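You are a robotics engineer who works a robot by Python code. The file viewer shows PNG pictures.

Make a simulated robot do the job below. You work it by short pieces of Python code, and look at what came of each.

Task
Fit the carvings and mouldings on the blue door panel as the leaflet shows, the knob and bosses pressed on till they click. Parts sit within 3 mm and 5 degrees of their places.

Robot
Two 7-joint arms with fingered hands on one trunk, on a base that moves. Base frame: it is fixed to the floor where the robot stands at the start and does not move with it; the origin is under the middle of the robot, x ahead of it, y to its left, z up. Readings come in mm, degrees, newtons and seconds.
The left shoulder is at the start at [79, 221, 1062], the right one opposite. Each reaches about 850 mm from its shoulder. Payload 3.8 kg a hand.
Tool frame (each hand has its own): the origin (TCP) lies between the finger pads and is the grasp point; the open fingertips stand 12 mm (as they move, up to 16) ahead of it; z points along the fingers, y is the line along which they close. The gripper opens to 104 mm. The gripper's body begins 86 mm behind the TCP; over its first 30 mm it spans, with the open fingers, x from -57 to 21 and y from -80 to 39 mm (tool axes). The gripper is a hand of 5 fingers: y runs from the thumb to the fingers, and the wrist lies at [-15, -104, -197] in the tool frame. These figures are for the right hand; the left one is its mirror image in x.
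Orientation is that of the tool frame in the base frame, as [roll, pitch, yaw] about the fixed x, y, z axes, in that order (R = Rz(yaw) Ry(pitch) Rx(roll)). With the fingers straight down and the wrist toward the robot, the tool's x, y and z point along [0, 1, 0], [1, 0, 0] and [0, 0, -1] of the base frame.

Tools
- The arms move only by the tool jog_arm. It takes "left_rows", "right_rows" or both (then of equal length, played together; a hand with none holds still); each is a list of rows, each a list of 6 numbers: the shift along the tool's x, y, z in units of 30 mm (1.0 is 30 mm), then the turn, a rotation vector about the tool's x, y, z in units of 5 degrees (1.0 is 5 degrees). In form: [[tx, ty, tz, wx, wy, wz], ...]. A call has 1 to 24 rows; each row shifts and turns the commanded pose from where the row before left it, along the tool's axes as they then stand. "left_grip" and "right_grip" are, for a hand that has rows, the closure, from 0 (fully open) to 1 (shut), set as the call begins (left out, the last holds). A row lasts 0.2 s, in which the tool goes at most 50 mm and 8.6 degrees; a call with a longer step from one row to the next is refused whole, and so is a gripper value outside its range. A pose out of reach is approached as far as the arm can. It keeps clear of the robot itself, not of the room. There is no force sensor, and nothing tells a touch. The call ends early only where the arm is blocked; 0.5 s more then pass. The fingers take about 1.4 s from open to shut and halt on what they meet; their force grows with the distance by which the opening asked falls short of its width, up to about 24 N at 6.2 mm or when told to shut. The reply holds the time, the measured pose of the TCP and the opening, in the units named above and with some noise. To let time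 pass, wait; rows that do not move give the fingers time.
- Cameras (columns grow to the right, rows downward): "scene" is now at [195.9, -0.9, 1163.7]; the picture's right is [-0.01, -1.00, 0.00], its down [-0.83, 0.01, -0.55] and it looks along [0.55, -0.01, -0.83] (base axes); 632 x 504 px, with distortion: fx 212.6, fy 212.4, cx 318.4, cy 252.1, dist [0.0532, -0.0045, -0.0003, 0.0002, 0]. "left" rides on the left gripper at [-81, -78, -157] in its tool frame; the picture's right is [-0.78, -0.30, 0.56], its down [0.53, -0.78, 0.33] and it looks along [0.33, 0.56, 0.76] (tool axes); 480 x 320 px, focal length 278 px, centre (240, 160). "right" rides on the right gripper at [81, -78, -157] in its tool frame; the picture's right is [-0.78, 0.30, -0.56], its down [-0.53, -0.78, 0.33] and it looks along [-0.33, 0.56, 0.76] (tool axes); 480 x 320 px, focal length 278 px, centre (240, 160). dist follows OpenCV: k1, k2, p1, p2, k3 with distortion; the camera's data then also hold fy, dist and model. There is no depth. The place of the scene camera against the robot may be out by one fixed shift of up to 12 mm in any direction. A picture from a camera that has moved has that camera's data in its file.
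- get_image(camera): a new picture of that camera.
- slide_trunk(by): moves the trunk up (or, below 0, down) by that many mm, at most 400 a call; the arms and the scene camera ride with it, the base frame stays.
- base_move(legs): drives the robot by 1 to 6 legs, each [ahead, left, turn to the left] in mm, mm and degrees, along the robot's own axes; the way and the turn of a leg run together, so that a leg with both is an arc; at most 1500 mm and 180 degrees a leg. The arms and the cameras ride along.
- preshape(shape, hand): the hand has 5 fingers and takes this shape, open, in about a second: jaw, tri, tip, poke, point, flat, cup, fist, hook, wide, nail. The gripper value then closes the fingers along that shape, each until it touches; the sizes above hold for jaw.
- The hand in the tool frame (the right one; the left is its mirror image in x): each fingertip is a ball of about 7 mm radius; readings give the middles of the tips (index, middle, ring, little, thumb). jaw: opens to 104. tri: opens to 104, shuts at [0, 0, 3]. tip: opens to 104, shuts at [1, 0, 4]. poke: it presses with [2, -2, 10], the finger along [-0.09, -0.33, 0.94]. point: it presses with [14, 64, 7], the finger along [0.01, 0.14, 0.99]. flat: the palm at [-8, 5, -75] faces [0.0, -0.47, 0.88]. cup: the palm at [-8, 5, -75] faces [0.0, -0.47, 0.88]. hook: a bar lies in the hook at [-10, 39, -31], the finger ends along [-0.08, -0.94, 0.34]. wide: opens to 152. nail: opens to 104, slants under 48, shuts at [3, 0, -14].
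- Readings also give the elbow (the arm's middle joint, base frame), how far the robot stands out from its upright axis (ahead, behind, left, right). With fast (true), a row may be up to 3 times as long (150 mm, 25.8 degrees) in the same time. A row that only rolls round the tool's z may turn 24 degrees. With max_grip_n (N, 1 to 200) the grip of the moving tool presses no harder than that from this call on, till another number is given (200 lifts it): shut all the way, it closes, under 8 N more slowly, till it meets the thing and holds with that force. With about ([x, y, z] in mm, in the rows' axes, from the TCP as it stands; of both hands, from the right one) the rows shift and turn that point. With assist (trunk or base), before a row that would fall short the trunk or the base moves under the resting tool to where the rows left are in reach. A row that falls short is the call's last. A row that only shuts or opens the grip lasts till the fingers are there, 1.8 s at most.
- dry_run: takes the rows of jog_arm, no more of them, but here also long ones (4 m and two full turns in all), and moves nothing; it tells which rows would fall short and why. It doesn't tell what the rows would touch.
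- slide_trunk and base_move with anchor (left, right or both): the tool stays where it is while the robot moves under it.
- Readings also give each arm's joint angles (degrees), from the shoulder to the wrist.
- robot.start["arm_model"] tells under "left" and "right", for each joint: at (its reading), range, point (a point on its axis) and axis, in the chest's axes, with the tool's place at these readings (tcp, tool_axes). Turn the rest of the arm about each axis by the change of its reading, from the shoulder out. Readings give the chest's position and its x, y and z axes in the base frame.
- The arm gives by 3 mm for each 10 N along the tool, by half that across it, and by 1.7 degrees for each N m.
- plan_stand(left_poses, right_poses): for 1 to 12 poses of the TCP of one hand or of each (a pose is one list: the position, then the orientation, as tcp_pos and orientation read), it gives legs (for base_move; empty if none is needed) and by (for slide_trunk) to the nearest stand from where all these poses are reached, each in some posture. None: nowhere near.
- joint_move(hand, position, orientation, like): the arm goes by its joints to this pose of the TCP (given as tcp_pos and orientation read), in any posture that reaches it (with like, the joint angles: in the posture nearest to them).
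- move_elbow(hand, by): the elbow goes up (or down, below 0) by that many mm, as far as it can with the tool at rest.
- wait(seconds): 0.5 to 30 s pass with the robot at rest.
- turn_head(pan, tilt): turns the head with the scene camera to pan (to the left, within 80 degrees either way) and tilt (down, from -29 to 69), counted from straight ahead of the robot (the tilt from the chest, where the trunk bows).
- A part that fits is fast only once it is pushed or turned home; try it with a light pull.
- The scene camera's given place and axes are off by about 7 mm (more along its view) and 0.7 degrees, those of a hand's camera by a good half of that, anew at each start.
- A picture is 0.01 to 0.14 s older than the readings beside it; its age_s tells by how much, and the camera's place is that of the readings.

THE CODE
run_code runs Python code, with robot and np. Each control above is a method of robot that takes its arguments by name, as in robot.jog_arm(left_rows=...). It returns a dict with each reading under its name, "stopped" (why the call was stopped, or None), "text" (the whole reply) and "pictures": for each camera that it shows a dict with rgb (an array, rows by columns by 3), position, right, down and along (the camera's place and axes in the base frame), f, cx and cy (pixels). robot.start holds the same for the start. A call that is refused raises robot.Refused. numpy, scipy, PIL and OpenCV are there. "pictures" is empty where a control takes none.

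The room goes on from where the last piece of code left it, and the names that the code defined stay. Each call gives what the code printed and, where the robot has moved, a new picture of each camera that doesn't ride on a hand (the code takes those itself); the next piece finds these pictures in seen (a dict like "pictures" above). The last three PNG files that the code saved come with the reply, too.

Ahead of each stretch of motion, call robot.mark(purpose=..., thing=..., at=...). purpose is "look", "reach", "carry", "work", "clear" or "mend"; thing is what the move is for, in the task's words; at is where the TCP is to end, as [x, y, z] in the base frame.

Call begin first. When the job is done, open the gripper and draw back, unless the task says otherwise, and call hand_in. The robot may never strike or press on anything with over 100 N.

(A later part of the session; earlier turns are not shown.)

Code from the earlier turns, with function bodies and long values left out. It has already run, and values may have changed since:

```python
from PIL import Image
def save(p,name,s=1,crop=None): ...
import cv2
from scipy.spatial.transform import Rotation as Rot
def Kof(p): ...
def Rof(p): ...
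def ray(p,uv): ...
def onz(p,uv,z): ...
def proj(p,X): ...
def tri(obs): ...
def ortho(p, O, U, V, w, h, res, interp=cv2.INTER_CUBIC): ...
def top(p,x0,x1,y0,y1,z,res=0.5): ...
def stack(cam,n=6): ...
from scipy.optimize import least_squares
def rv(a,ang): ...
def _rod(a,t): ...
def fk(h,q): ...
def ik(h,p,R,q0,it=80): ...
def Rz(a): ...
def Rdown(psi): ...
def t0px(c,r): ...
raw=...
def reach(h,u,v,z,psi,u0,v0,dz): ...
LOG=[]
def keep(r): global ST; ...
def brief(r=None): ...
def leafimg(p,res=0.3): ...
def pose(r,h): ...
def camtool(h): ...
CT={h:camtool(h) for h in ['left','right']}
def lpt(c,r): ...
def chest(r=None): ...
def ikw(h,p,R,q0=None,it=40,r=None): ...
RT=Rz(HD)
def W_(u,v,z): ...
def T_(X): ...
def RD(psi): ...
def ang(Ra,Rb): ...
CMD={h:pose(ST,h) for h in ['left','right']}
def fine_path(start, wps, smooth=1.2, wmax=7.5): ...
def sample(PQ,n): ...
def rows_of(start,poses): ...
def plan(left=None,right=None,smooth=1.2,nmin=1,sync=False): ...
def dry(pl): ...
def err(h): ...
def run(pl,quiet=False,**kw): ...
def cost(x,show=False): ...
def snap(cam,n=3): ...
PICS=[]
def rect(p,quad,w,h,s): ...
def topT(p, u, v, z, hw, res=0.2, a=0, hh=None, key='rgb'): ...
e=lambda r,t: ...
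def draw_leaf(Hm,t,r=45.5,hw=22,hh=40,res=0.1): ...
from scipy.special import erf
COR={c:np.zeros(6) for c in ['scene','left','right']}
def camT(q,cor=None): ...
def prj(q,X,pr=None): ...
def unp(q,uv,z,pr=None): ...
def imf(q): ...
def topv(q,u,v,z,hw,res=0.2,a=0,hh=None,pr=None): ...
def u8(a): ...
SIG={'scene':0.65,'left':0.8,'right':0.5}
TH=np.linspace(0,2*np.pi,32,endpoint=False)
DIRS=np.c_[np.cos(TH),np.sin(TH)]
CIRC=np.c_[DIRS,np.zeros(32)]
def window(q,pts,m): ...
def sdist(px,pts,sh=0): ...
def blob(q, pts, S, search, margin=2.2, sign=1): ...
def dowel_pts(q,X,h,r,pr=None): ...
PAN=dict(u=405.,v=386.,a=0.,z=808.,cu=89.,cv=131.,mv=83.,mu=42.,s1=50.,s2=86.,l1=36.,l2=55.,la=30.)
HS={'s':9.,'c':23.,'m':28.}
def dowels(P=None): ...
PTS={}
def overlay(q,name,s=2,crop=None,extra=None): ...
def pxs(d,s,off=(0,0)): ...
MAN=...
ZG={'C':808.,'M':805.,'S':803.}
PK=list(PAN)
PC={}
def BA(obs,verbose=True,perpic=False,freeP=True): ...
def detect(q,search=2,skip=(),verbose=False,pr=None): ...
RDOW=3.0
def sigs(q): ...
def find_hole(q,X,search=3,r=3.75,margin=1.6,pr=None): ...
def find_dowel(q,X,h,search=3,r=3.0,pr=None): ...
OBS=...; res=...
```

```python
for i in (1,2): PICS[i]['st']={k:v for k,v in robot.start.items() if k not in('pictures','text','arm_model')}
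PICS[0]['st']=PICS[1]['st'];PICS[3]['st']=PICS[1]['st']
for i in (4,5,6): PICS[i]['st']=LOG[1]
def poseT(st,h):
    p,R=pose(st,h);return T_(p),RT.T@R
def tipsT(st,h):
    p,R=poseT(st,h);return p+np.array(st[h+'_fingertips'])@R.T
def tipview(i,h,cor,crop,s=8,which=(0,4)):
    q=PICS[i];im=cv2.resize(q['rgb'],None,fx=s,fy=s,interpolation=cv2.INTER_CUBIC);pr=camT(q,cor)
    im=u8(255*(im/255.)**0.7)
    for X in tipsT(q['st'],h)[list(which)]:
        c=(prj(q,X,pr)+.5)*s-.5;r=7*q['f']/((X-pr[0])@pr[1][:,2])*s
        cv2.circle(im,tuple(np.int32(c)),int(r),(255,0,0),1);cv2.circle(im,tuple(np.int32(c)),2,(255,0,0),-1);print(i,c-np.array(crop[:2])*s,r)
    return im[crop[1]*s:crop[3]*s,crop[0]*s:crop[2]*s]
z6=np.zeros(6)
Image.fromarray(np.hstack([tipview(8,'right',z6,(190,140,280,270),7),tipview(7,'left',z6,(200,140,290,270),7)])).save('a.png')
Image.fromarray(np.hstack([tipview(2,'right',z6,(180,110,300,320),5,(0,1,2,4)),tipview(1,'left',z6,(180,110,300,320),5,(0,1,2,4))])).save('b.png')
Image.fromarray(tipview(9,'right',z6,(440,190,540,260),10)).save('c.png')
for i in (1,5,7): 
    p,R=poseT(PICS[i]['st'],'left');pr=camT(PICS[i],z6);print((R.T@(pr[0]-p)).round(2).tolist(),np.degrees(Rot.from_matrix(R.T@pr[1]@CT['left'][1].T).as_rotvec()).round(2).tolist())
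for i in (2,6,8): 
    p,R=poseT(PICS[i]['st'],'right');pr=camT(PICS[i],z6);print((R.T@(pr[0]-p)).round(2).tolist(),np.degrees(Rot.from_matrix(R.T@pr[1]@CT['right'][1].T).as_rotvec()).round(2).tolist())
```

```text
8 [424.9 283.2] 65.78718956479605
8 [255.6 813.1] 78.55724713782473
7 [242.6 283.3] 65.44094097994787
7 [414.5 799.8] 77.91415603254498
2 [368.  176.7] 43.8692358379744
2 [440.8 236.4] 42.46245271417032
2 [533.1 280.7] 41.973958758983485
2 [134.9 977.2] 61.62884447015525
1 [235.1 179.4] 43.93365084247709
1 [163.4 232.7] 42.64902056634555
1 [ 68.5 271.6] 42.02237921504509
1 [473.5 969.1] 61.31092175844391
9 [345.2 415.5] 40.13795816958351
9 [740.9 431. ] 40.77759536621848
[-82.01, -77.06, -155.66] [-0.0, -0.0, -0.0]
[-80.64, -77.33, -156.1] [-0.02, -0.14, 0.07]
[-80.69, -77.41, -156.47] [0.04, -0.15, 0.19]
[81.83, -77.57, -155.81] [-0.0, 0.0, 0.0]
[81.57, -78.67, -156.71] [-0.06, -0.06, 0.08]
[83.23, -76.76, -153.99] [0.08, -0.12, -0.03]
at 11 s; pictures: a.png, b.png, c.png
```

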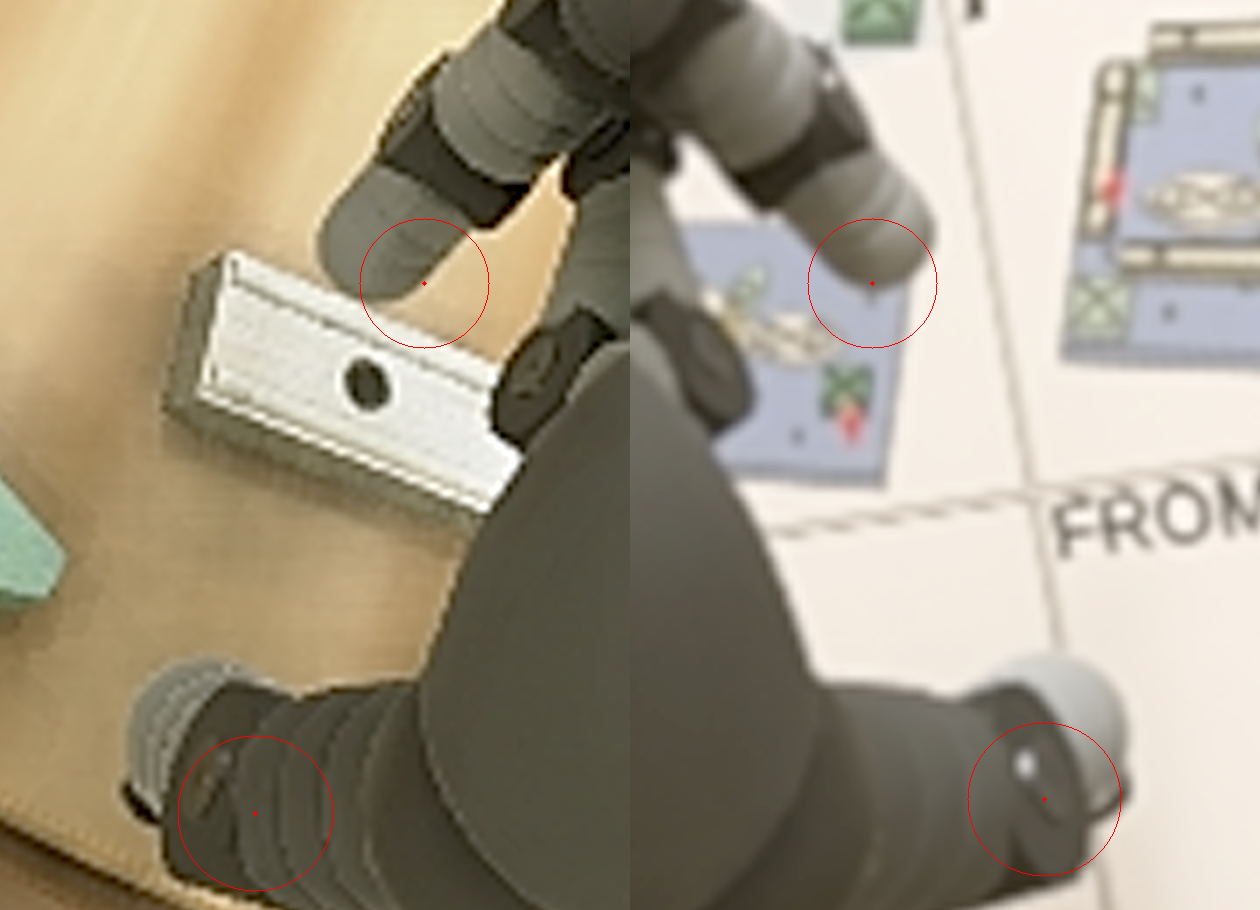

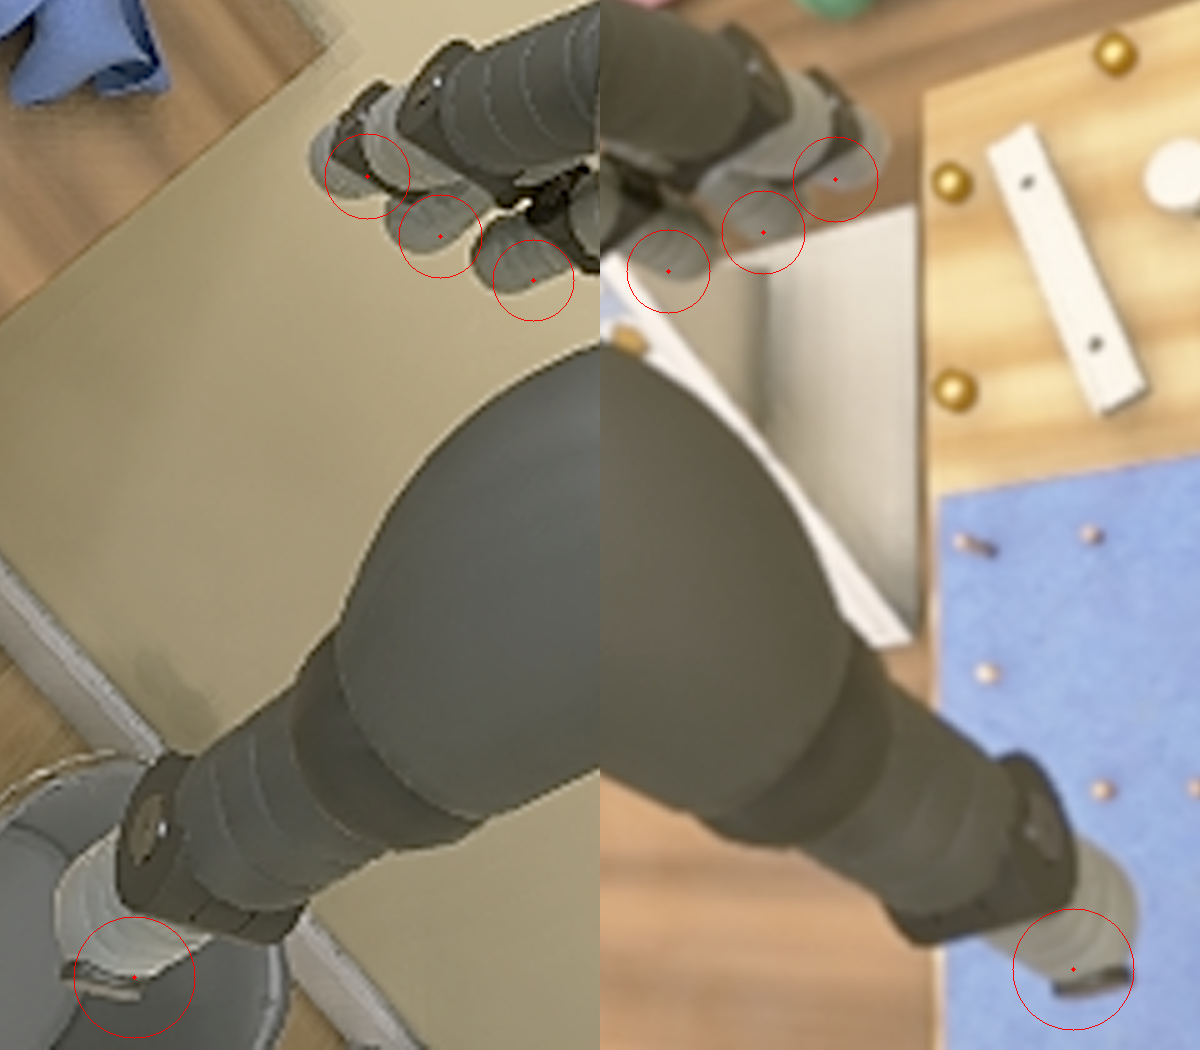

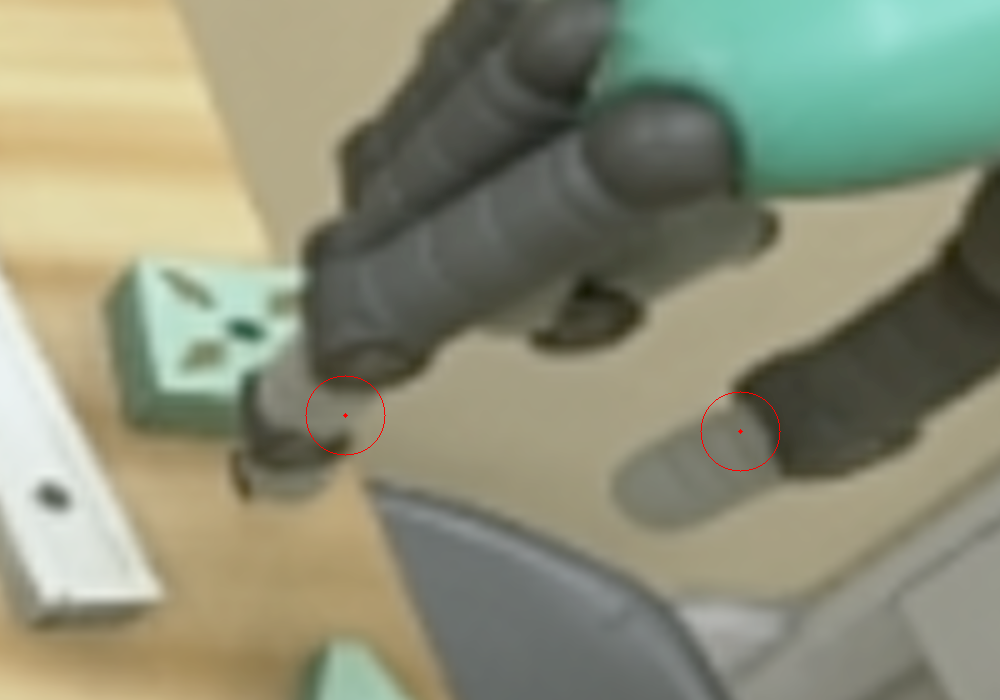

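```python
MIR=np.diag([-1.,1,1])
CTS=[]  # samples of nominal camera in the right tool frame
def add_ct(q):
    h=q['cam'];p,R=poseT(q['st'],h);pr=camT(q,z6);a=R.T@(pr[0]-p);B=R.T@pr[1]
    if h=='left': a=MIR@a;B=MIR@B@MIR
    CTS.append((a,B))
for i in (1,2,5,6,7,8): add_ct(PICS[i])
def upd_ct():
    a=(np.sum([c[0] for c in CTS],0)+4*np.array([81,-78,-157.]))/(len(CTS)+4);B=Rot.from_matrix([c[1] for c in CTS]).mean().as_matrix()
    CT['right']=(a,B);CT['left']=(MIR@a,MIR@B@MIR)
upd_ct();print(CT['right'][0],CT['right'][1].round(4).tolist())
def toolT(q):
    p,R=camT(q,z6);a,B=CT[q['cam']];Rt=R@B.T;return p-Rt@a,Rt
SSH=np.zeros(3)
def camT(q,cor=None,ssh=None):
    sh=np.zeros(3)
    if q['cam']=='scene': sh=SSH if ssh is None else ssh
    if cor is None: cor=COR[q['cam']]+PC.get(q.get('id'),0)
    if 'R0' not in q: q['R0']=RT.T@Rof(q);q['p0']=RT.T@np.array(q['position'],float)
    R=q['R0']@Rot.from_rotvec(np.radians(cor[3:])).as_matrix()
    return q['p0']+q['R0']@cor[:3]+sh,R
def tipX(i,h,j,src=None):
    p,R=toolT(PICS[i if src is None else src]);return p+R@np.array(PICS[i]['st'][h+'_fingertips'][j])
f_=lambda xy,s,off:(np.array(xy)+.5)/s-.5+off
TIPO=[(8,tipX(8,'right',0),f_((377,240),7,(190,140))),(8,tipX(8,'right',4),f_((200,732),7,(190,140))),
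(7,tipX(7,'left',0),f_((247,230),7,(200,140))),(7,tipX(7,'left',4),f_((423,728),7,(200,140))),
(2,tipX(2,'right',0),f_((349,158),5,(180,110))),(2,tipX(2,'right',1),f_((424,215),5,(180,110))),(2,tipX(2,'right',2),f_((510,256),5,(180,110))),
(1,tipX(1,'left',0),f_((247,150),5,(180,110))),(1,tipX(1,'left',1),f_((172,203),5,(180,110))),(1,tipX(1,'left',2),f_((78,245),5,(180,110))),
(9,tipX(9,'right',0,8),f_((292,462),10,(440,190))),(9,tipX(9,'right',4,8),f_((660,487),10,(440,190)))]
PSIG=np.array([.1,.1,.1,.02,.02,.02])
def BA(obs,verbose=True,perpic=True,fix=()):
    names=sorted({k for i,k,uv,s in obs if k in PTS});cams=['scene','left','right'];ids=sorted({o[0] for o in obs})
    zk=list(ZG)
    x0=np.r_[np.concatenate([COR[c] for c in cams]),SSH,[PAN[k] for k in PK],[ZG[k] for k in zk],np.concatenate([PTS[n][:2] for n in names]) if names else []]
    n0=len(x0)
    if perpic: x0=np.r_[x0,np.concatenate([PC.get(i,np.zeros(6)) for i in ids])]
    by={i:[o for o in obs if o[0]==i] for i in ids}
    byuv={i:np.array([o[2] for o in by[i]]) for i in ids};bys={i:np.array([o[3] for o in by[i]])[:,None] for i in ids}
    def unpack(x):
        cor={c:x[6*j:6*j+6] for j,c in enumerate(cams)};P=dict(zip(PK,x[21:21+len(PK)]));o=21+len(PK)
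        Z=dict(zip(zk,x[o:o+len(zk)]));o+=len(zk)
        pts={n:np.r_[x[o+2*j:o+2*j+2],Z[n[0]]] for j,n in enumerate(names)}
        pc={i:(x[n0+6*j:n0+6*j+6] if perpic else np.zeros(6)) for j,i in enumerate(ids)}
        return cor,P,Z,pts,pc,x[18:21]
    def f(x,parts=False):
        cor,P,Z,pts,pc,ssh=unpack(x);A={k:X+[0,0,h/2] for k,(X,h) in dowels(P).items()};A.update(pts);out={}
        for i in ids:
            q=PICS[i];out[i]=(prj(q,np.array([A[o[1]] for o in by[i]]),camT(q,cor[q['cam']]+pc[i],ssh))-byuv[i])
        tr=np.array([prj(PICS[i],X,camT(PICS[i],cor[PICS[i]['cam']],ssh))-uv for i,X,uv in TIPO])
        if parts: return out,tr
        r=[(out[i]/bys[i]).ravel() for i in ids]+[tr.ravel()/1.0]
        r+=[cor['scene']/[4,4,6,.5,.5,.5],cor['left']/[3,3,3,.3,.3,.3],cor['right']/[3,3,3,.3,.3,.3],ssh/6]
        if perpic: r+=[pc[i]/PSIG/(15 if i in(0,3) else 4 if i in (1,2) else 1) for i in ids]
        r.append((x[21:n0]-x0[21:n0])/100)
        return np.concatenate(r)
    o=least_squares(f,x0,loss='soft_l1',f_scale=2,x_scale='jac')
    cor,P,Z,pts,pc,ssh=unpack(o.x);COR.update(cor);PAN.update(P);ZG.update(Z);PTS.update(pts);PC.clear();PC.update(pc);SSH[:]=ssh
    res,tr=f(o.x,True);cov=np.linalg.inv(o.jac.T@o.jac);sd=np.sqrt(np.diag(cov))
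    if verbose:
        for j,c in enumerate(cams): print(c,COR[c].round(2).tolist(),'sd',sd[6*j:6*j+6].round(2).tolist())
        print('ssh',SSH,'tips',tr.round(1).tolist())
        print({k:round(float(v),2) for k,v in PAN.items()},sd[21:25].round(2).tolist(),{k:round(float(v),2) for k,v in ZG.items()})
        for i in ids: print(i,PICS[i]['cam'],len(res[i]),round(float(np.sqrt((res[i]**2).mean())),2),PC[i].round(2).tolist())
    return {i:list(zip([o[1] for o in by[i]],res[i])) for i in ids}
res=BA(OBS)
```

```text
[  81.4  -77.7 -156.3] [[-0.7766, -0.5339, -0.3343], [0.2948, -0.7771, 0.5561], [-0.5567, 0.3333, 0.7609]]
scene [0.66, 0.12, -6.64, 0.06, 0.08, -0.2] sd [1.75, 2.78, 2.61, 0.06, 0.09, 0.08]
left [-1.61, 4.1, -4.17, -0.25, 0.07, -0.06] sd [0.56, 0.61, 0.8, 0.13, 0.1, 0.07]
right [3.29, 2.86, -7.57, -0.13, -0.34, 0.11] sd [0.41, 0.53, 0.56, 0.09, 0.06, 0.08]
ssh [ 4.8 -3.3  0.6] tips [[0.4, -0.3], [1.5, 0.2], [0.4, 0.8], [-0.8, 0.5], [-0.3, -0.5], [-1.0, -0.3], [-0.3, 0.1], [-0.5, -0.2], [0.3, -0.2], [0.5, -0.9], [-0.9, 0.5], [0.8, -0.3]]
{'u': 398.0, 'v': 366.34, 'a': -0.35, 'z': 826.06, 'cu': 85.14, 'cv': 125.2, 'mv': 80.73, 'mu': 40.57, 's1': 48.05, 's2': 82.14, 'l1': 35.11, 'l2': 53.01, 'la': 30.14} [0.63, 0.55, 0.1, 0.67] {'C': 823.19, 'M': 819.23, 'S': 819.41}
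0 scene 31 0.1 [-0.21, -0.11, 0.37, -0.01, 0.02, -0.01]
1 left 28 0.09 [0.06, -0.35, 0.21, 0.14, 0.01, -0.01]
2 right 4 0.04 [0.25, 0.33, -0.16, -0.08, 0.03, -0.05]
3 scene 28 0.1 [0.64, -0.15, -0.74, 0.06, -0.04, 0.07]
4 scene 36 0.09 [0.0, -0.0, 0.01, 0.0, -0.0, -0.0]
5 left 24 0.1 [-0.0, 0.02, -0.02, -0.01, -0.0, -0.0]
6 right 8 0.05 [-0.03, -0.01, 0.01, -0.0, -0.0, 0.0]
8 right 15 0.09 [0.01, -0.0, -0.01, 0.0, 0.0, 0.0]
9 scene 34 0.09 [-0.0, 0.0, -0.01, -0.0, 0.0, 0.0]
at 11 s; pictures: none, as the robot has not moved
```

```python
from PIL import ImageDraw
def gridimg(A,res,step=5,lab=10):
    im=Image.fromarray(u8(A));d=ImageDraw.Draw(im,'RGBA');h,w=A.shape[:2];cx,cy=(w-1)/2,(h-1)/2
    for k in range(-40,41):
        x=cx+k*step/res;y=cy+k*step/res;al=110 if (k*step)%lab==0 else 45
        d.line([(x,0),(x,h)],fill=(255,0,0,al));d.line([(0,y),(w,y)],fill=(255,0,0,al))
        if (k*step)%lab==0: d.text((x+2,2),str(-k*step),fill=(0,0,255,255));d.text((2,y+1),str(-k*step),fill=(0,0,255,255))
    return np.array(im)
q=PICS[8]
zl=819.3
hs=[find_hole(q,unp(q,np.array(a)/2-.25,zl),1,margin=1.2) for a in [(316,398),(354.5,420)]]
hs=np.array([unp(q,h['uv'],zl) for h in hs]);c=hs.mean(0);d=hs[0]-hs[1];a=np.degrees(np.arctan2(d[1],d[0]));print(hs,np.linalg.norm(d),a,camT(q)[0])
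A=gridimg(topv(q,c[0],c[1],zl,22,0.08,a,36),0.08)
C3=PTS['C3a'];B=gridimg(topv(q,C3[0],C3[1],C3[2],36,0.08,35,36),0.08)
Image.fromarray(np.hstack([A,B])).save('a.png');print(Rz(-a)@(camT(q)[0]-c),Rz(-35)@(camT(q)[0]-C3))
d=PTS['ML2b']-PTS['ML2a'];a=np.degrees(np.arctan2(d[1],d[0]));c=PTS['ML2b']
A=gridimg(topv(q,c[0],c[1],c[2],22,0.08,a,36),0.08);print(Rz(-a)@(camT(q)[0]-c))
d=PTS['ML1b']-PTS['ML1a'];a=np.degrees(np.arctan2(d[1],d[0]));c=PTS['ML1b']
B=gridimg(topv(q,c[0],c[1],c[2],22,0.08,a,36),0.08);print(Rz(-a)@(camT(q)[0]-c))
Image.fromarray(np.hstack([A,B])).save('b.png')
q=PICS[6];d=PTS['S2b']-PTS['S2a'];a=np.degrees(np.arctan2(d[1],d[0]));c=(PTS['S2a']+PTS['S2b'])/2
A=gridimg(topv(q,c[0],c[1],c[2],30,0.12,a,60),0.12);print(Rz(-a)@(camT(q)[0]-c))
ro=unp(q,(266/2,244/2),823);print(ro);B=gridimg(topv(q,ro[0],ro[1],820,40,0.12,0,60),0.12);print(camT(q)[0]-ro)
Image.fromarray(np.hstack([A,B])).save('c.png')
```

```text
[[355.9  -3.5 819.3]
 [373.9  -4.2 819.3]] 18.007841191089817 177.88136272962493 [ 315.2  -80.6 1033. ]
[ 46.8  78.6 213.7] [-189.3 -138.6  209.8]
[ 84.1  10.2 213.7]
[127.4 101.9 213.7]
[-133.9   -3.8  442.9]
[650.5  86.4 823. ]
[-256.4  -19.5  439.3]
at 11 s; pictures: a.png, b.png, c.png
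```

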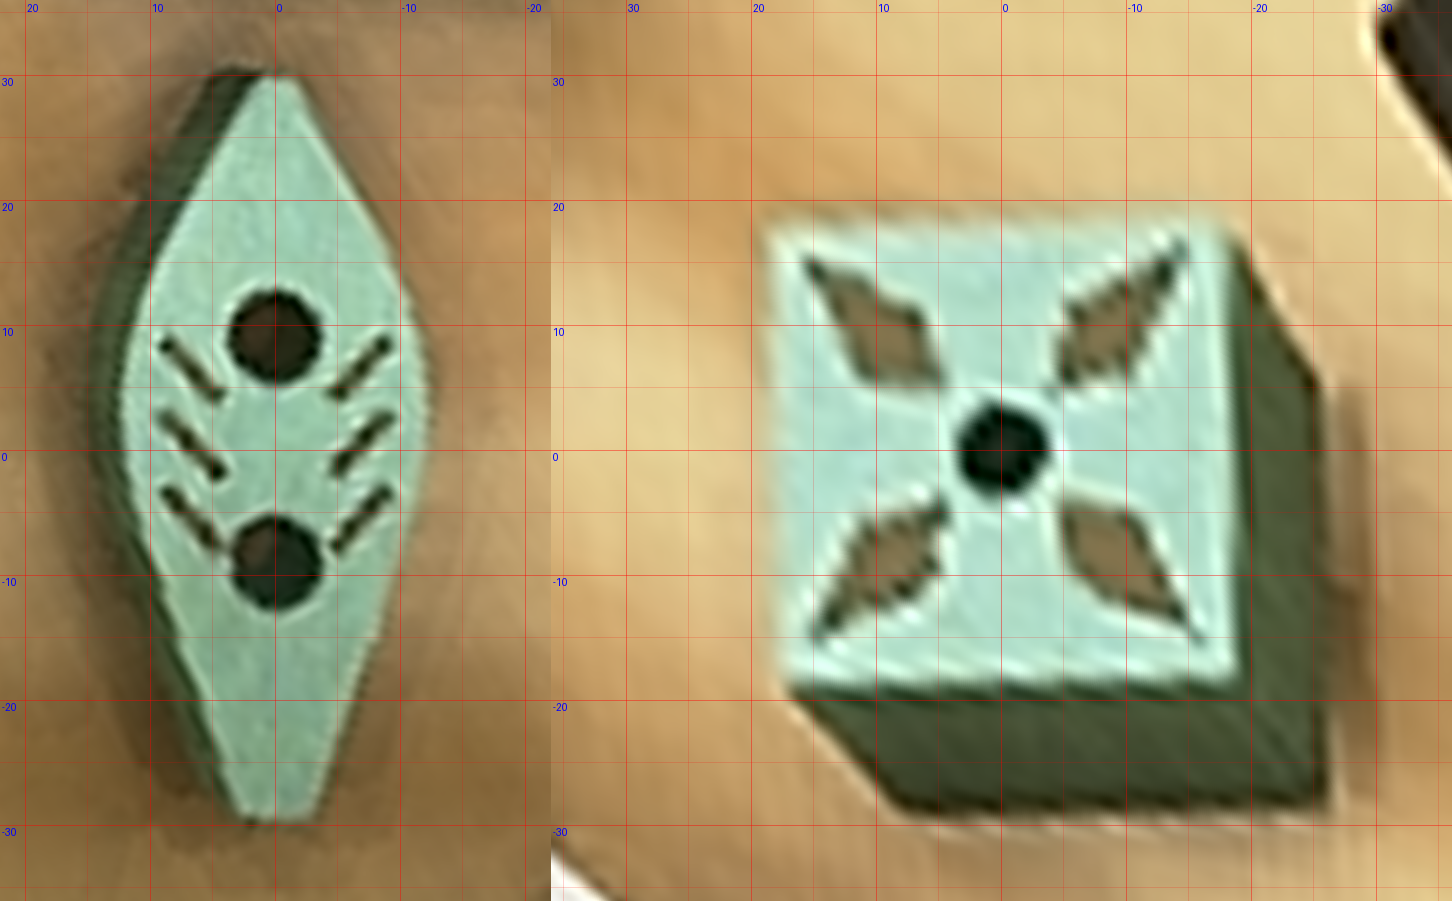

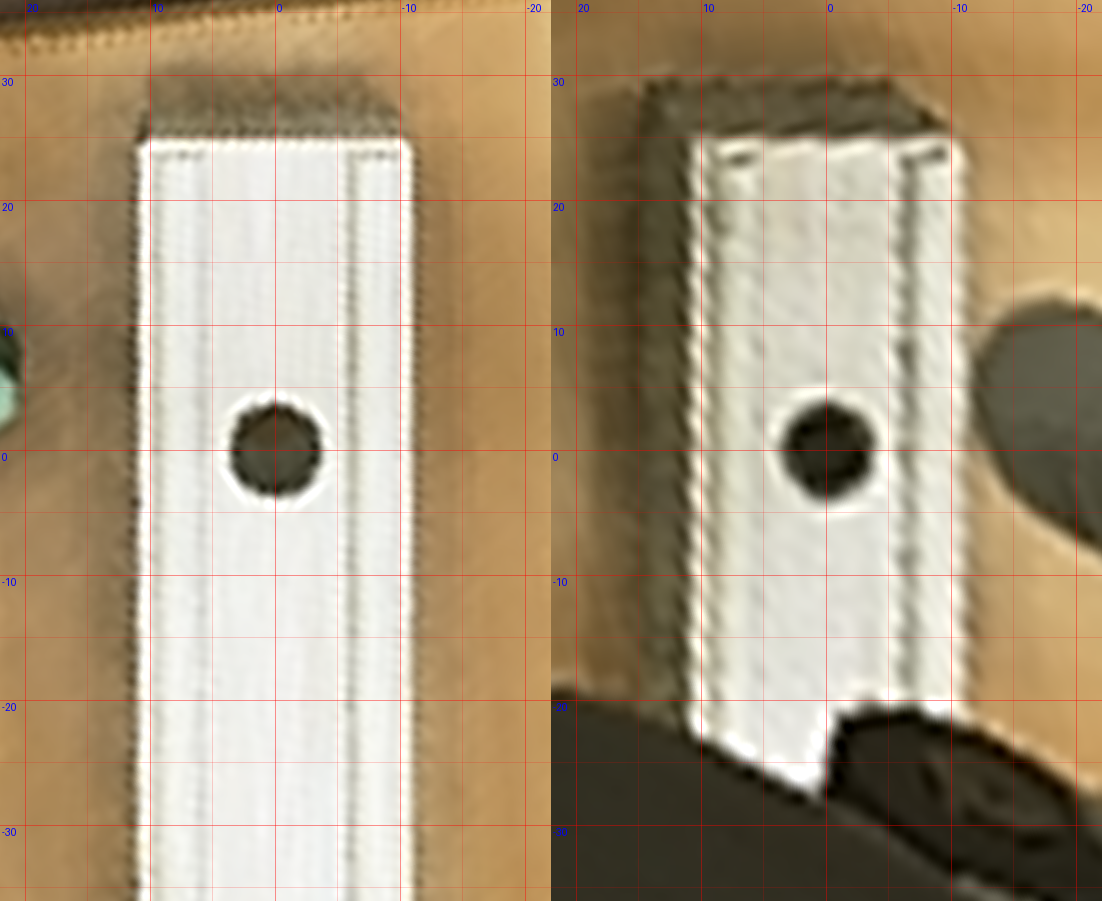

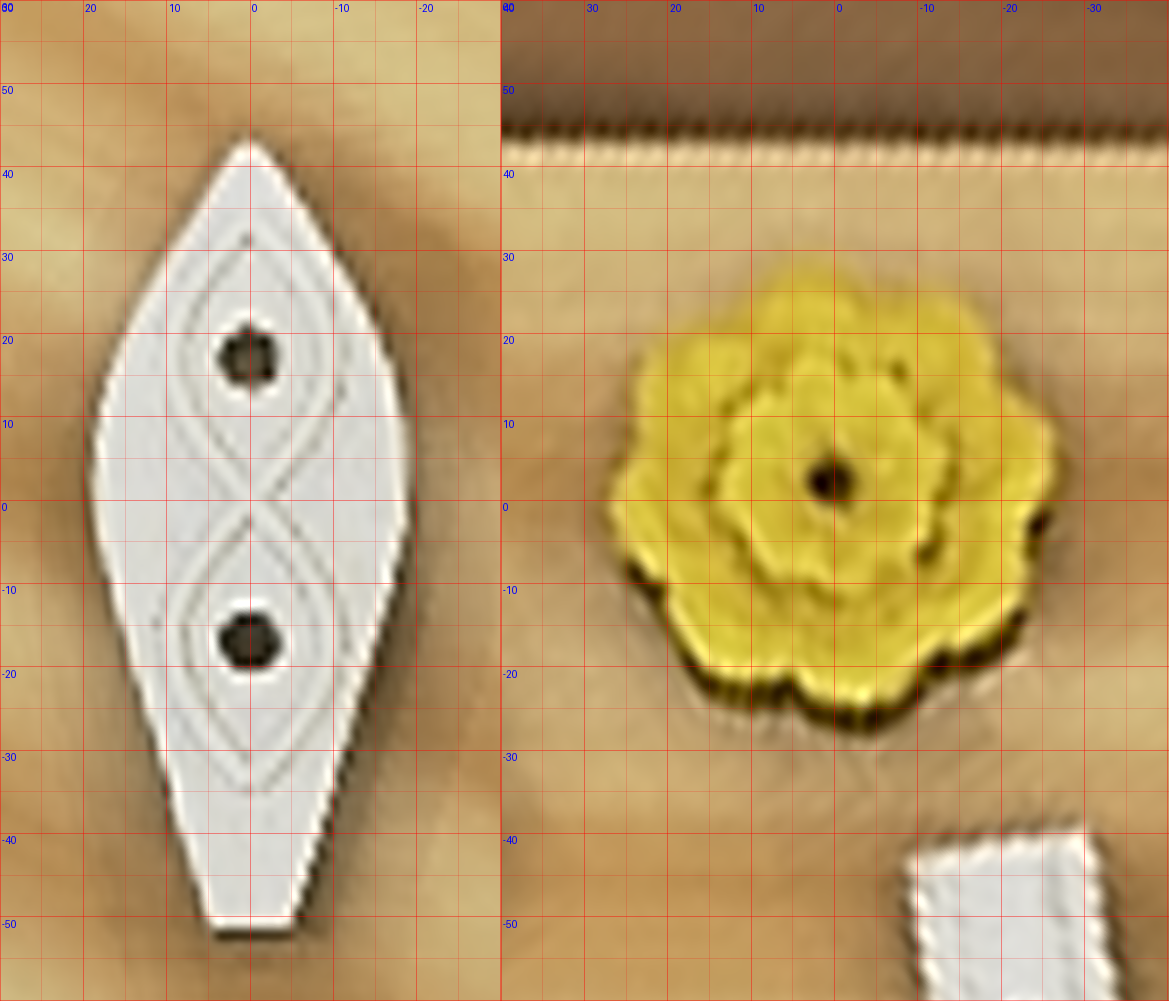

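```python
ZT=809.2
def triT(obs):
    A=np.zeros((3,3));b=np.zeros(3)
    for i,uv in obs:
        p,R=camT(PICS[i]);v=unp(PICS[i],uv,p[2]-100)-p;v/=np.linalg.norm(v);M=np.eye(3)-np.outer(v,v);A+=M;b+=M@p
    X=np.linalg.solve(A,b);return X,[np.round(prj(PICS[i],X)-uv,1).tolist() for i,uv in obs]
LTR=triT([(0,(428/3,43/3)),(4,(349/2,79/2)),(3,(787/2,331/2))]);print(LTR)
LBR=triT([(0,(513/3,570/3)),(4,(425/2,439/2)),(3,(708/2,536/2)),(5,(581/2,558/2)),(1,(484/2,477/2))]);print(LBR)
LBL=triT([(0,(107/3,451/3)),(4,(58/2,415/2)),(3,(591/2,453/2))]);print(LBL)
def sym(pts): pts=np.array(pts,float);return np.r_[pts,pts[::-1]*[1,-1]]
def rectp(a,b): return np.array([(a,b),(-a,b),(-a,-b),(a,-b)],float)
def mk(outline,holes,t,hr=3.8,step=1.5):
    P=[];Nn=[];n=len(outline)
    for i in range(n):
        a,b=outline[i],outline[(i+1)%n];L=np.linalg.norm(b-a)
        if L<1e-6: continue
        d=(b-a)/L;k=max(1,int(L/step))
        for s in (np.arange(k)+.5)/k: P.append(a+(b-a)*s);Nn.append([d[1],-d[0]])
    kind=[0]*len(P)
    for h in holes:
        for d in DIRS[::2]: P.append(np.array(h)+hr*d);Nn.append(-d);kind.append(1)
    return dict(outline=outline,holes=np.array(holes,float),t=t,P=np.array(P),N=np.array(Nn),kind=np.array(kind),hr=hr)
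tt=np.radians(np.arange(0,360,3.75))
MOD={'L':mk(sym([(30,1.5),(25,4.2),(20,7.0),(15,9.4),(10,11.2),(5,12.3),(2,12.4),(0,12.2),(-5,11.2),(-10,9.7),(-15,8.1),(-20,6.4),(-25,4.7),(-30,3.0)]),[(9,0),(-9,0)],10),
'S':mk(sym([(43.5,1),(40,3.3),(30,10),(20,15.4),(15,17.1),(10,18.3),(3,19),(0,18.8),(-10,16.7),(-20,13.8),(-30,11),(-40,8.2),(-51.5,5)]),[(17,0),(-17,0)],10),
'C':mk(rectp(18.1,18.1),[(0,0)],14),'ML':mk(rectp(105.6,11),[(80.7,0),(-80.7,0)],10,step=2.5),'MS':mk(rectp(65.5,11),[(40.6,0),(-40.6,0)],10,step=2),
'R':mk(np.c_[np.cos(tt),np.sin(tt)]*(23.8+2.8*np.abs(np.cos(4*tt)))[:,None],[],8)}
def PR(ps): # part pose (u,v,z_top,a[,tilt about x, about y]) -> origin, R
    R=Rz(ps[3])
    if len(ps)>4: R=R@Rot.from_rotvec(np.radians([ps[4],ps[5],0])).as_matrix()
    return np.array(ps[:3],float),R
def PX(ps,P,dz=0):
    o,R=PR(ps);return o+np.c_[P,np.full(len(P),dz)]@R.T
def edges(q,m,ps,rng,pr=None):
    sigs(q);a=prj(q,PX(ps,m['P']),pr);tg=prj(q,PX(ps,m['P']+0.3*m['N'][:,::-1]*[-1,1]),pr)-a;b=prj(q,PX(ps,m['P']+0.3*m['N']),pr)-a
    n=tg[:,::-1]*[1,-1];n/=np.linalg.norm(n,axis=1,keepdims=True)+1e-9;n*=np.sign((n*b).sum(1))[:,None]
    s=np.arange(-rng-2.5,rng+2.51,0.25);xy=(a[:,None]+n[:,None]*s[None,:,None]).astype(np.float32)
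    c=cv2.remap(q['Sl'].astype(np.float32),xy[...,0],xy[...,1],cv2.INTER_CUBIC);h,w=q['rgb'].shape[:2]
    wv=np.array(m.get('w',[0.2,0.4,0.4]));y=c@wv
    g=-(y[:,4:]-y[:,:-4]);sm=s[2:-2];g2=g*(np.abs(sm)<=rng)*np.exp(-0.5*(sm/(rng*1.2))**2)
    k=np.clip(g2.argmax(1),8,len(sm)-9);ar=np.arange(len(k));g0,g1,g3=g[ar,k-1],g[ar,k],g[ar,k+1]
    off=sm[k]+0.25*np.clip(0.5*(g0-g3)/(g0-2*g1+g3-1e-9),-1,1)
    cin=c[ar,k+2-7];cout=c[ar,k+2+7]
    ok=(g1>10)&(g1>=g0)&(g1>=g3)&(a[:,0]>3)&(a[:,0]<w-4)&(a[:,1]>3)&(a[:,1]<h-4)&m['test'](cin)
    if 'mask' in q: ok&=q['mask'][np.clip(a[:,1].round().astype(int),0,h-1),np.clip(a[:,0].round().astype(int),0,w-1)]==0
    return a+n*off[:,None],n,ok
isgreen=lambda c:(c[:,1]>1.15*c[:,0])&(c[:,1]>35)&(c[:,1]>c[:,2])&(c[:,0]>0.3*c[:,1])
iswhite=lambda c:(c.min(1)>0.55*c.max(1))&(c[:,1]>70)
isyellow=lambda c:(c[:,2]<0.3*c[:,1])&(c[:,1]>50)&(c[:,1]>0.55*c[:,0])
for k in 'LC': MOD[k]['test']=isgreen;MOD[k]['w']=[-0.3,0.7,0.6]
for k in ('S','ML','MS'): MOD[k]['test']=iswhite;MOD[k]['w']=[0.2,0.3,0.5]
MOD['R']['test']=isyellow;MOD['R']['w']=[0,1,-1.5]
def fit(qs,kind,ps,free=(0,1,3),rngs=(4,2.5,1.5,1.2),prs=None,prior=None):
    m=MOD[kind];ps=np.array(ps,float);free=list(free);qs=qs if isinstance(qs,list) else [qs];prs=prs or [None]*len(qs);ps0=ps.copy()
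    for rng in rngs:
        E=[edges(q,m,ps,rng,pr) for q,pr in zip(qs,prs)]
        def f(x):
            p=ps.copy();p[free]=x[:len(free)];X=PX(p,m['P']);r=[]
            for j,(q,pr,(e,n,ok)) in enumerate(zip(qs,prs,E)): r.append((((prj(q,X,pr)-e)*n).sum(1)+np.where(m['kind']==0,x[len(free)+2*j],x[len(free)+2*j+1]))[ok])
            r.append(x[len(free):]*1.5);r.append((x[:len(free)]-ps0[free])*(0.01 if prior is None else np.array(prior)))
            return np.concatenate(r)
        o=least_squares(f,np.r_[ps[free],np.zeros(2*len(qs))],loss='cauchy',f_scale=max(0.25,rng/5));ps[free]=o.x[:len(free)]
    n=sum(e[2].sum() for e in E);r=o.fun[:n];inl=np.abs(r)<0.6
    sd=np.sqrt(np.diag(np.linalg.pinv(o.jac.T@o.jac)))[:len(free)]*0.3
    return ps,dict(n=int(inl.sum()),of=len(m['P'])*len(qs),rms=round(float(np.sqrt((r[inl]**2).mean())),2) if inl.any() else 9,sd=sd.round(2).tolist(),grow=o.x[len(free):].round(2).tolist())
def outl(kind,ps,bottom=False):
    m=MOD[kind];e=[PX(ps,m['outline'])]+[PX(ps,h+DIRS*m['hr']) for h in m['holes']]
    if bottom: e.append(PX(ps,m['outline'],-m['t']))
    return e
def view(q,X,half=60,s=6,ex=(),dw=(),gamma=0.8):
    c=prj(q,np.array(X,float)).round().astype(int);x0,y0=c-half
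    A=cv2.warpAffine(q['rgb'],np.float32([[s,0,(0.5-x0)*s-.5],[0,s,(0.5-y0)*s-.5]]),(2*half*s,2*half*s),flags=cv2.INTER_CUBIC);A=u8(255*(A/255.)**gamma)
    for e in ex: cv2.polylines(A,[np.int32(((prj(q,e)-[x0,y0]+0.5)*s-0.5)*16)],True,(255,0,0),1,cv2.LINE_AA,4)
    D=dowels()
    for k in (D if dw=='all' else dw):
        pts=dowel_pts(q,*D[k],3)
        if np.abs(pts).max()<2000: cv2.polylines(A,[np.int32(((cv2.convexHull(np.float32(pts))-[x0,y0]+0.5)*s-0.5)*16)],True,(255,255,0),1,cv2.LINE_AA,4)
    return A
PART={}
def kind(n): return n[:2] if n[0]=='M' else n[0]
def from2(a,b,z): d=a-b;return np.r_[(a+b)[:2]/2,z,np.degrees(np.arctan2(d[1],d[0]))]
o0=lambda c,r,z:unp(PICS[0],proj(PICS[0],t0px(c,r)),z)
for n in ('L1','L2','L3'): PART[n]=from2(o0(*raw[n][1],819.2),o0(*raw[n][0],819.2),819.2)
PART['L4']=np.array([364.9,-3.85,819.2,177.9])
for n in ('S1','S2'): PART[n]=from2(PTS[n+'b'],PTS[n+'a'],819.2)
for n in ('MS1','MS2','ML1','ML2'): PART[n]=from2(PTS[n+'a'],PTS[n+'b'],819.2)
for n,a in (('C1',12),('C2',-25),('C3',37),('C4',-5)): PART[n]=np.r_[PTS[n+'a'][:2],823.2,a]
PART['R']=np.array([650.5,86.4,817.5,7])
use={'L1':[1,5,8],'L2':[1,2,5,6],'L3':[2,6],'L4':[8],'S1':[1,5,6],'S2':[6,9],'MS1':[1,5],'MS2':[1,5],'ML1':[6,2],'ML2':[8],'C1':[1,5],'C2':[1,2,6],'C3':[8],'C4':[2,6],'R':[2,6]}
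ims=[]
for n in PART:
    PART[n],inf=fit([PICS[i] for i in use[n]],kind(n),PART[n]);print(n,PART[n].round(2).tolist(),inf)
    ims.append(view(PICS[use[n][0]],PART[n][:3],40,4,outl(kind(n),PART[n])))
Image.fromarray(np.vstack([np.hstack(ims[i:i+5]) for i in (0,5,10)])).save('a.png')
```

```text
(array([ 610.2,  540.2, 1064.3]), [[-0.8, 0.0], [-0.4, -0.1], [0.7, 0.0]])
(array([456.5, 538.7, 808.9]), [[-0.6, -0.1], [-0.1, -0.5], [-0.7, 0.4], [0.6, -1.1], [0.1, -0.5]])
(array([460.8, 965.2, 801.8]), [[0.7, 0.3], [1.3, 0.3], [-0.5, -0.4]])
L1 [551.6, 384.58, 819.2, -166.84] {'n': 262, 'of': 330, 'rms': 0.17, 'sd': [0.1, 0.07, 0.25], 'grow': [-0.07, 0.14, -0.13, 0.07, 0.07, 0.02]}
L2 [670.64, 172.03, 819.2, 90.35] {'n': 371, 'of': 440, 'rms': 0.16, 'sd': [0.04, 0.07, 0.18], 'grow': [-0.06, 0.11, -0.12, 0.02, -0.03, 0.16, -0.1, -0.02]}
L3 [665.81, 9.55, 819.2, -112.16] {'n': 182, 'of': 220, 'rms': 0.15, 'sd': [0.07, 0.1, 0.28], 'grow': [-0.17, 0.01, -0.09, -0.04]}
L4 [364.82, -3.83, 819.2, 177.88] {'n': 92, 'of': 110, 'rms': 0.17, 'sd': [0.07, 0.04, 0.17], 'grow': [-0.27, -0.1]}
S1 [634.55, 257.86, 819.2, -88.19] {'n': 357, 'of': 477, 'rms': 0.16, 'sd': [0.04, 0.07, 0.11], 'grow': [0.08, 0.26, 0.07, 0.27, 0.04, 0.06]}
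S2 [510.56, 132.86, 819.2, 27.91] {'n': 283, 'of': 318, 'rms': 0.16, 'sd': [0.08, 0.06, 0.1], 'grow': [-0.05, 0.03, -0.03, 0.07]}
MS1 [597.94, 459.15, 819.2, 18.7] {'n': 310, 'of': 368, 'rms': 0.12, 'sd': [0.1, 0.06, 0.07], 'grow': [0.07, 0.24, 0.05, 0.24]}
MS2 [556.84, 276.26, 819.2, 88.11] {'n': 332, 'of': 368, 'rms': 0.12, 'sd': [0.04, 0.07, 0.06], 'grow': [-0.02, 0.21, 0.03, 0.22]}
ML1 [505.61, 50.99, 819.2, 8.62] {'n': 316, 'of': 432, 'rms': 0.14, 'sd': [0.08, 0.03, 0.03], 'grow': [-0.0, 0.06, -0.0, 0.02]}
ML2 [324.43, 84.18, 819.2, 83.22] {'n': 200, 'of': 216, 'rms': 0.13, 'sd': [0.03, 0.07, 0.02], 'grow': [-0.09, -0.03]}
C1 [641.06, 352.01, 823.2, 7.92] {'n': 167, 'of': 224, 'rms': 0.12, 'sd': [0.09, 0.07, 0.33], 'grow': [0.1, 0.14, 0.08, 0.22]}
C2 [622.08, 155.76, 823.2, -21.01] {'n': 300, 'of': 336, 'rms': 0.13, 'sd': [0.04, 0.04, 0.19], 'grow': [0.04, 0.15, 0.04, 0.04, 0.06, -0.06]}
C3 [390.7, 141.41, 823.2, 36.27] {'n': 96, 'of': 112, 'rms': 0.14, 'sd': [0.08, 0.08, 0.34], 'grow': [0.03, 0.03]}
C4 [469.48, -5.72, 823.2, -6.37] {'n': 180, 'of': 224, 'rms': 0.13, 'sd': [0.05, 0.05, 0.21], 'grow': [0.05, -0.18, 0.07, -0.07]}
R [654.07, 86.77, 817.5, 9.01] {'n': 164, 'of': 192, 'rms': 0.2, 'sd': [0.09, 0.08, 0.44], 'grow': [-0.02, 0.0, -0.03, 0.0]}
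at 11 s; pictures: a.png
```

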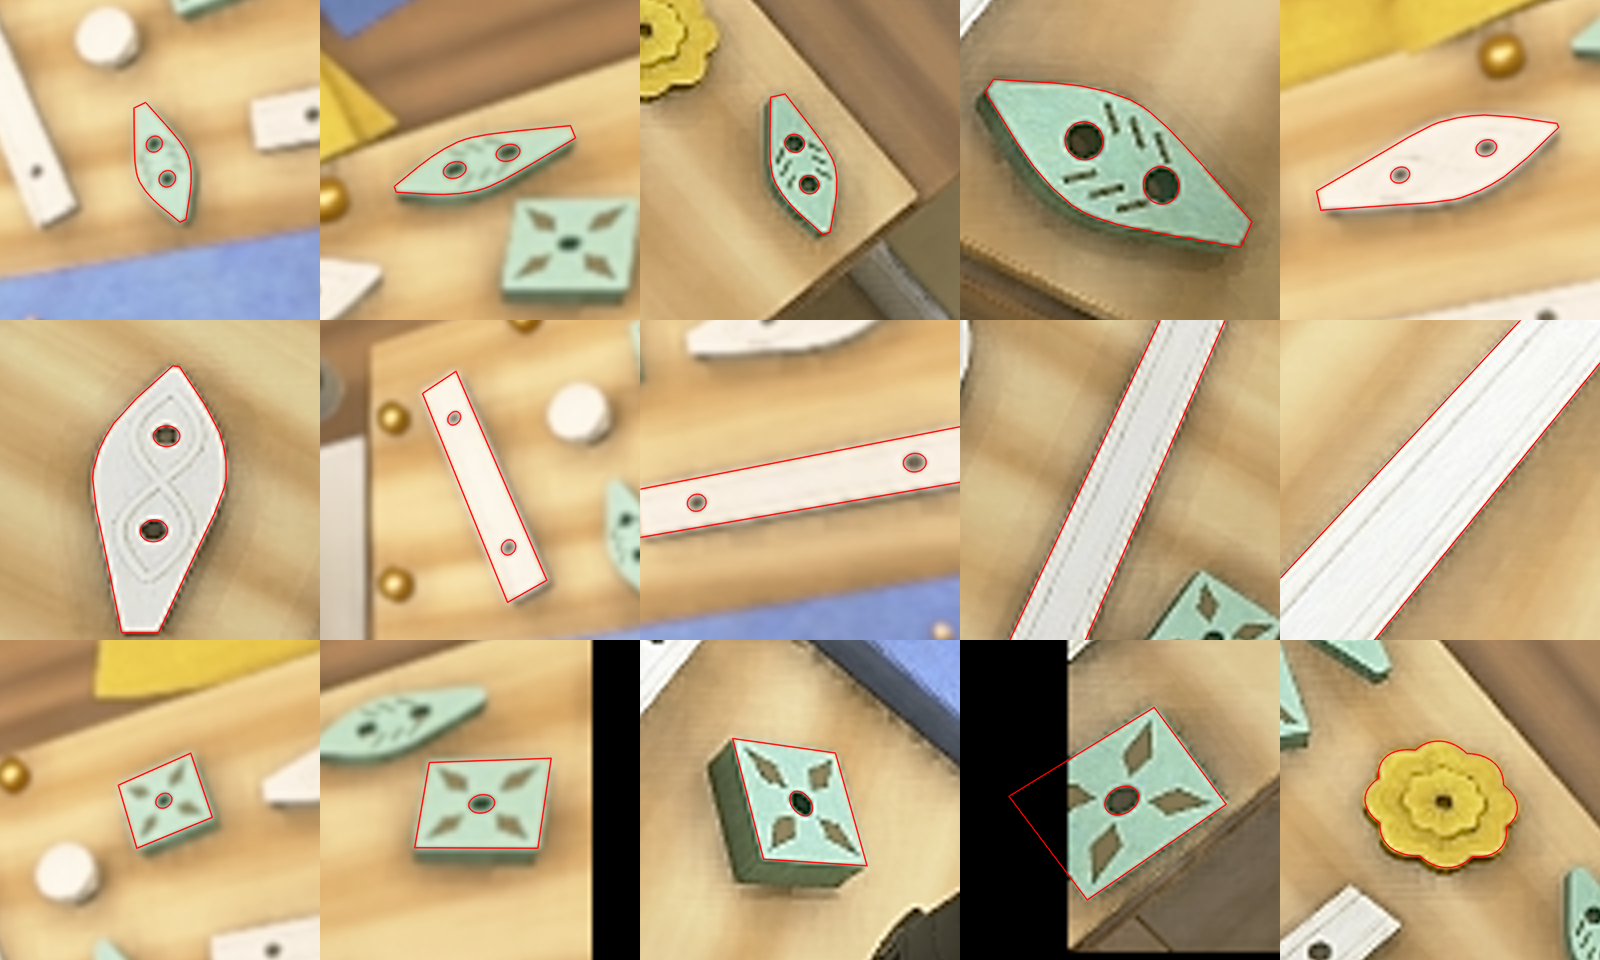

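```python
def onplane(q,uv,p0,n):
    p,R=camT(q);v=unp(q,uv,p[2]-100)-p;return p+v*((p0-p)@n)/(v@n)
pt,Rt=toolT(PICS[8])
for nm,xy in dict(ttip=(660,487),tj=(790,425),tj2=(960,325),tlow1=(700,525),tlow2=(830,475),tlow3=(915,440),tlow4=(1000,385),itip=(292,462),ij=(290,395),ij2=(365,300),ik=(660,150)).items():
    print(nm,(onplane(PICS[9],f_(xy,10,(440,190)),pt,Rt[:,0])-pt)@Rt)
print('right true tcp',pt,'cmd',T_(CMD['right'][0]),np.degrees(Rot.from_matrix(Rt@(RT.T@CMD['right'][1]).T).as_rotvec()).round(2).tolist())
pt,Rt=toolT(PICS[7]);print('left true tcp',pt,'cmd',T_(CMD['left'][0]),np.degrees(Rot.from_matrix(Rt@(RT.T@CMD['left'][1]).T).as_rotvec()).round(2).tolist())
LO=np.array([456.5,538.7,809.]);LV=np.array([610.2,540.,1064.3])-LO;LH=np.linalg.norm(LV);LV/=LH;LU=np.array([0,1.,0])
def dleaf(X):
    d=X-LO;a=np.clip(d@LU,0,425);b=np.clip(d@LV,0,LH);return np.linalg.norm(d-a[...,None]*LU-b[...,None]*LV,axis=-1)
HSPH=np.array([(0,28,3,8),(0,-28,3,8),(0,40,-30,11),(0,-48,-18,12),(0,-62,-45,16),(0,20,-70,14),(-40,15,-65,18),(-15,20,-70,18),(0,15,-100,24),(-35,15,-100,24),(0,-55,-85,27),(-33,-55,-105,25),(0,-20,-125,27),(-35,-20,-125,27),(-15,-55,-140,44),(-15,-80,-168,45),(-15,-104,-197,50),(81,-78,-157,28),(45,-80,-165,20)],float)
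def spheres(h,p,R,q=None):
    S=HSPH.copy()
    if h=='left': S[:,0]*=-1
    X=T_(p+S[:,:3]@R.T);r=S[:,3]
    if q is not None:
        c,Rc=chest();pts=T_(c+fk(h,q)[2]@Rc.T);e=pts[3];w=pts[5]
        X=np.r_[X,[w+(e-w)*s for s in (.2,.4,.6,.8)],[e]];r=np.r_[r,40,40,40,50,70]
    return X,r
def check(pl,verbose=True):
    qs={h:ST[h+'_joint angles'] for h in ('left','right')};n=len(next(iter(pl.values())));out={h:[] for h in pl};hh=[]
    for i in range(n):
        S={}
        for h in qs:
            p,R=pl[h][i] if h in pl else CMD[h]
            if h in pl or i==0: qs[h],e,mg=ikw(h,p,R,qs[h],12)
            S[h]=spheres(h,p,R,qs[h])
            if h in pl: out[h].append(((dleaf(S[h][0])-S[h][1]).min(),e,mg.min()))
        hh.append((np.linalg.norm(S['left'][0][:,None]-S['right'][0][None],axis=2)-S['left'][1][:,None]-S['right'][1][None]).min())
    for h in pl:
        o=np.array(out[h]);print(h,'rows',n,'leaflet',o[:,0].round().astype(int).tolist(),'ik err %.0f margin %.0f'%(o[:,1].max(),o[:,2].min()),qs[h].round())
    print('hands apart',np.round(hh).astype(int).tolist())
def RH(psi,ty=0,tx=0): return RD(psi)@Rot.from_euler('yx',[ty,tx],degrees=True).as_matrix() if False else RD(psi)@rv([0,1,0],ty)@rv([1,0,0],tx)
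for ty in (0,-10,-15,10):
    X,r=spheres('left',W_(551.6,384.6,821),RH(-77,ty));print(ty,X[16],(dleaf(X)-r).min())
for ty in (0,-10,10): print(ty,spheres('right',W_(551.6,384.6,821),RH(103,ty))[0][16],ikw('right',W_(551.6,384.6,821),RH(103,ty)))
```

```text
ttip [  0.  -28.8   3.4]
tj [  0.  -36.1 -13.8]
tj2 [ -0.  -41.6 -38.2]
tlow1 [ -0.  -40.9  12.7]
tlow2 [  0.  -49.9  -2.2]
tlow3 [  0.  -55.  -11.9]
tlow4 [  0.  -56.4 -25.6]
itip [ 0.  28.2  2.7]
ij [ -0.   37.5 -14.3]
ij2 [  0.   39.1 -37.2]
ik [  0.   19.4 -70. ]
right true tcp [397.    1.  870.2] cmd [398.   0. 870.] [-0.05, -0.17, -0.01]
left true tcp [429.  720.  943.6] cmd [429.9 718.9 944.5] [-0.15, 0.31, -0.06]
0 [ 542.8  489.3 1018. ] 10.681297606381435
-10 [ 575.9  497.  1012.4] -7.1458048027621786
-15 [ 592.   500.7 1007.4] -8.56734528139534
10 [ 509.3  481.6 1017.6] 35.21022393051666
0 [ 589.6  286.6 1018. ] (array([-66. , 147. ,  74.9,  62.6, 134.7, -57.3, -63.4]), np.float64(270.447521414689), array([  0. ,   0. ,  72.1,  60.6,  29.3,  57.7, 108.6]))
-10 [ 556.1  278.9 1017.6] (array([-66. , 147. ,  75. ,  70.4, 127.1, -47.7, -62.4]), np.float64(236.55593096784293), array([  0. ,   0. ,  72. ,  68.4,  36.9,  67.3, 109.6]))
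10 [ 622.7  294.3 1012.4] (array([-66. , 147. ,  74.2,  54.9, 141.2, -66.5, -63.1]), np.float64(305.1462977697573), array([  0. ,   0. ,  72.8,  52.9,  22.8,  48.5, 108.9]))
at 11 s; pictures: none, as the robot has not moved
```

```python
def RHT(psi,ty=0,tx=-2): return Rdown(psi)@rv([0,1,0],ty)@rv([1,0,0],tx)   # in table axes
OFF={}
def setoff(q):
    h=q['cam'];p,R=toolT(q);OFF[h]=(p-T_(CMD[h][0]),R@(RT.T@CMD[h][1]).T)
setoff(PICS[7]);setoff(PICS[8])
def wp(h,p,R,v=44):
    return (RT@(np.array(p,float)-OFF[h][0]),RT@(OFF[h][1].T@R),v)
TIPC=np.array([0,0,3.6])
def grasp_pose(ps,psi,along=0,ty=0,zc=None,tx=-2):
    R=RHT(psi,ty,tx);c=PX(ps,np.array([[along,0.]]))[0];c[2]=ZT+7.8 if zc is None else zc
    return c-R@TIPC,R
def up(p,d): return np.array(p)+[0,0,d]
def look(h,n=3):
    q=snap(h,n);setoff(q);return q
gR=grasp_pose(PART['L4'],PART['L4'][3]-90,2.5);gL=grasp_pose(PART['L1'],PART['L1'][3]+90,2.5,12);print(gR[0],gL[0])
pl=plan(left=[wp('left',(400,520,925),RHT(-35,12,10)),wp('left',(500,400,885),gL[1]),wp('left',up(gL[0],35),gL[1],30)],
        right=[wp('right',up(gR[0],25),gR[1],20),wp('right',gR[0],gR[1],12)])
check(pl);r=dry(pl)
```

```text
[362.3  -3.9 820.6] [548.4 384.  820.5]
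left rows 19 leaflet [73, 72, 72, 72, 72, 72, 73, 73, 75, 80, 81, 81, 82, 79, 77, 75, 71, 60, 54] ik err 0 margin 9 [-51. 136.  55.  92. 131. -37. -56.]
right rows 19 leaflet [498, 502, 505, 505, 504, 504, 504, 504, 504, 504, 504, 504, 504, 504, 504, 504, 504, 504, 504] ik err 0 margin 28 [-28.  98.  31. 115. 129. -61. -72.]
hands apart [576, 564, 551, 537, 523, 507, 489, 470, 451, 431, 422, 409, 392, 374, 356, 340, 334, 336, 337]
every row is in reach
left fingertips at the last pose, as now bent (base frame): [[645.0, 142.0, 853.0], [648.0, 175.0, 904.0], [662.0, 177.0, 916.0], [671.0, 177.0, 924.0], [653.0, 199.0, 852.0]]
right fingertips at the last pose, as now bent (base frame): [[350.0, -104.0, 818.0], [345.0, -140.0, 868.0], [359.0, -149.0, 876.0], [368.0, -154.0, 883.0], [328.0, -158.0, 817.0]]
at 11 s; pictures: scene
```

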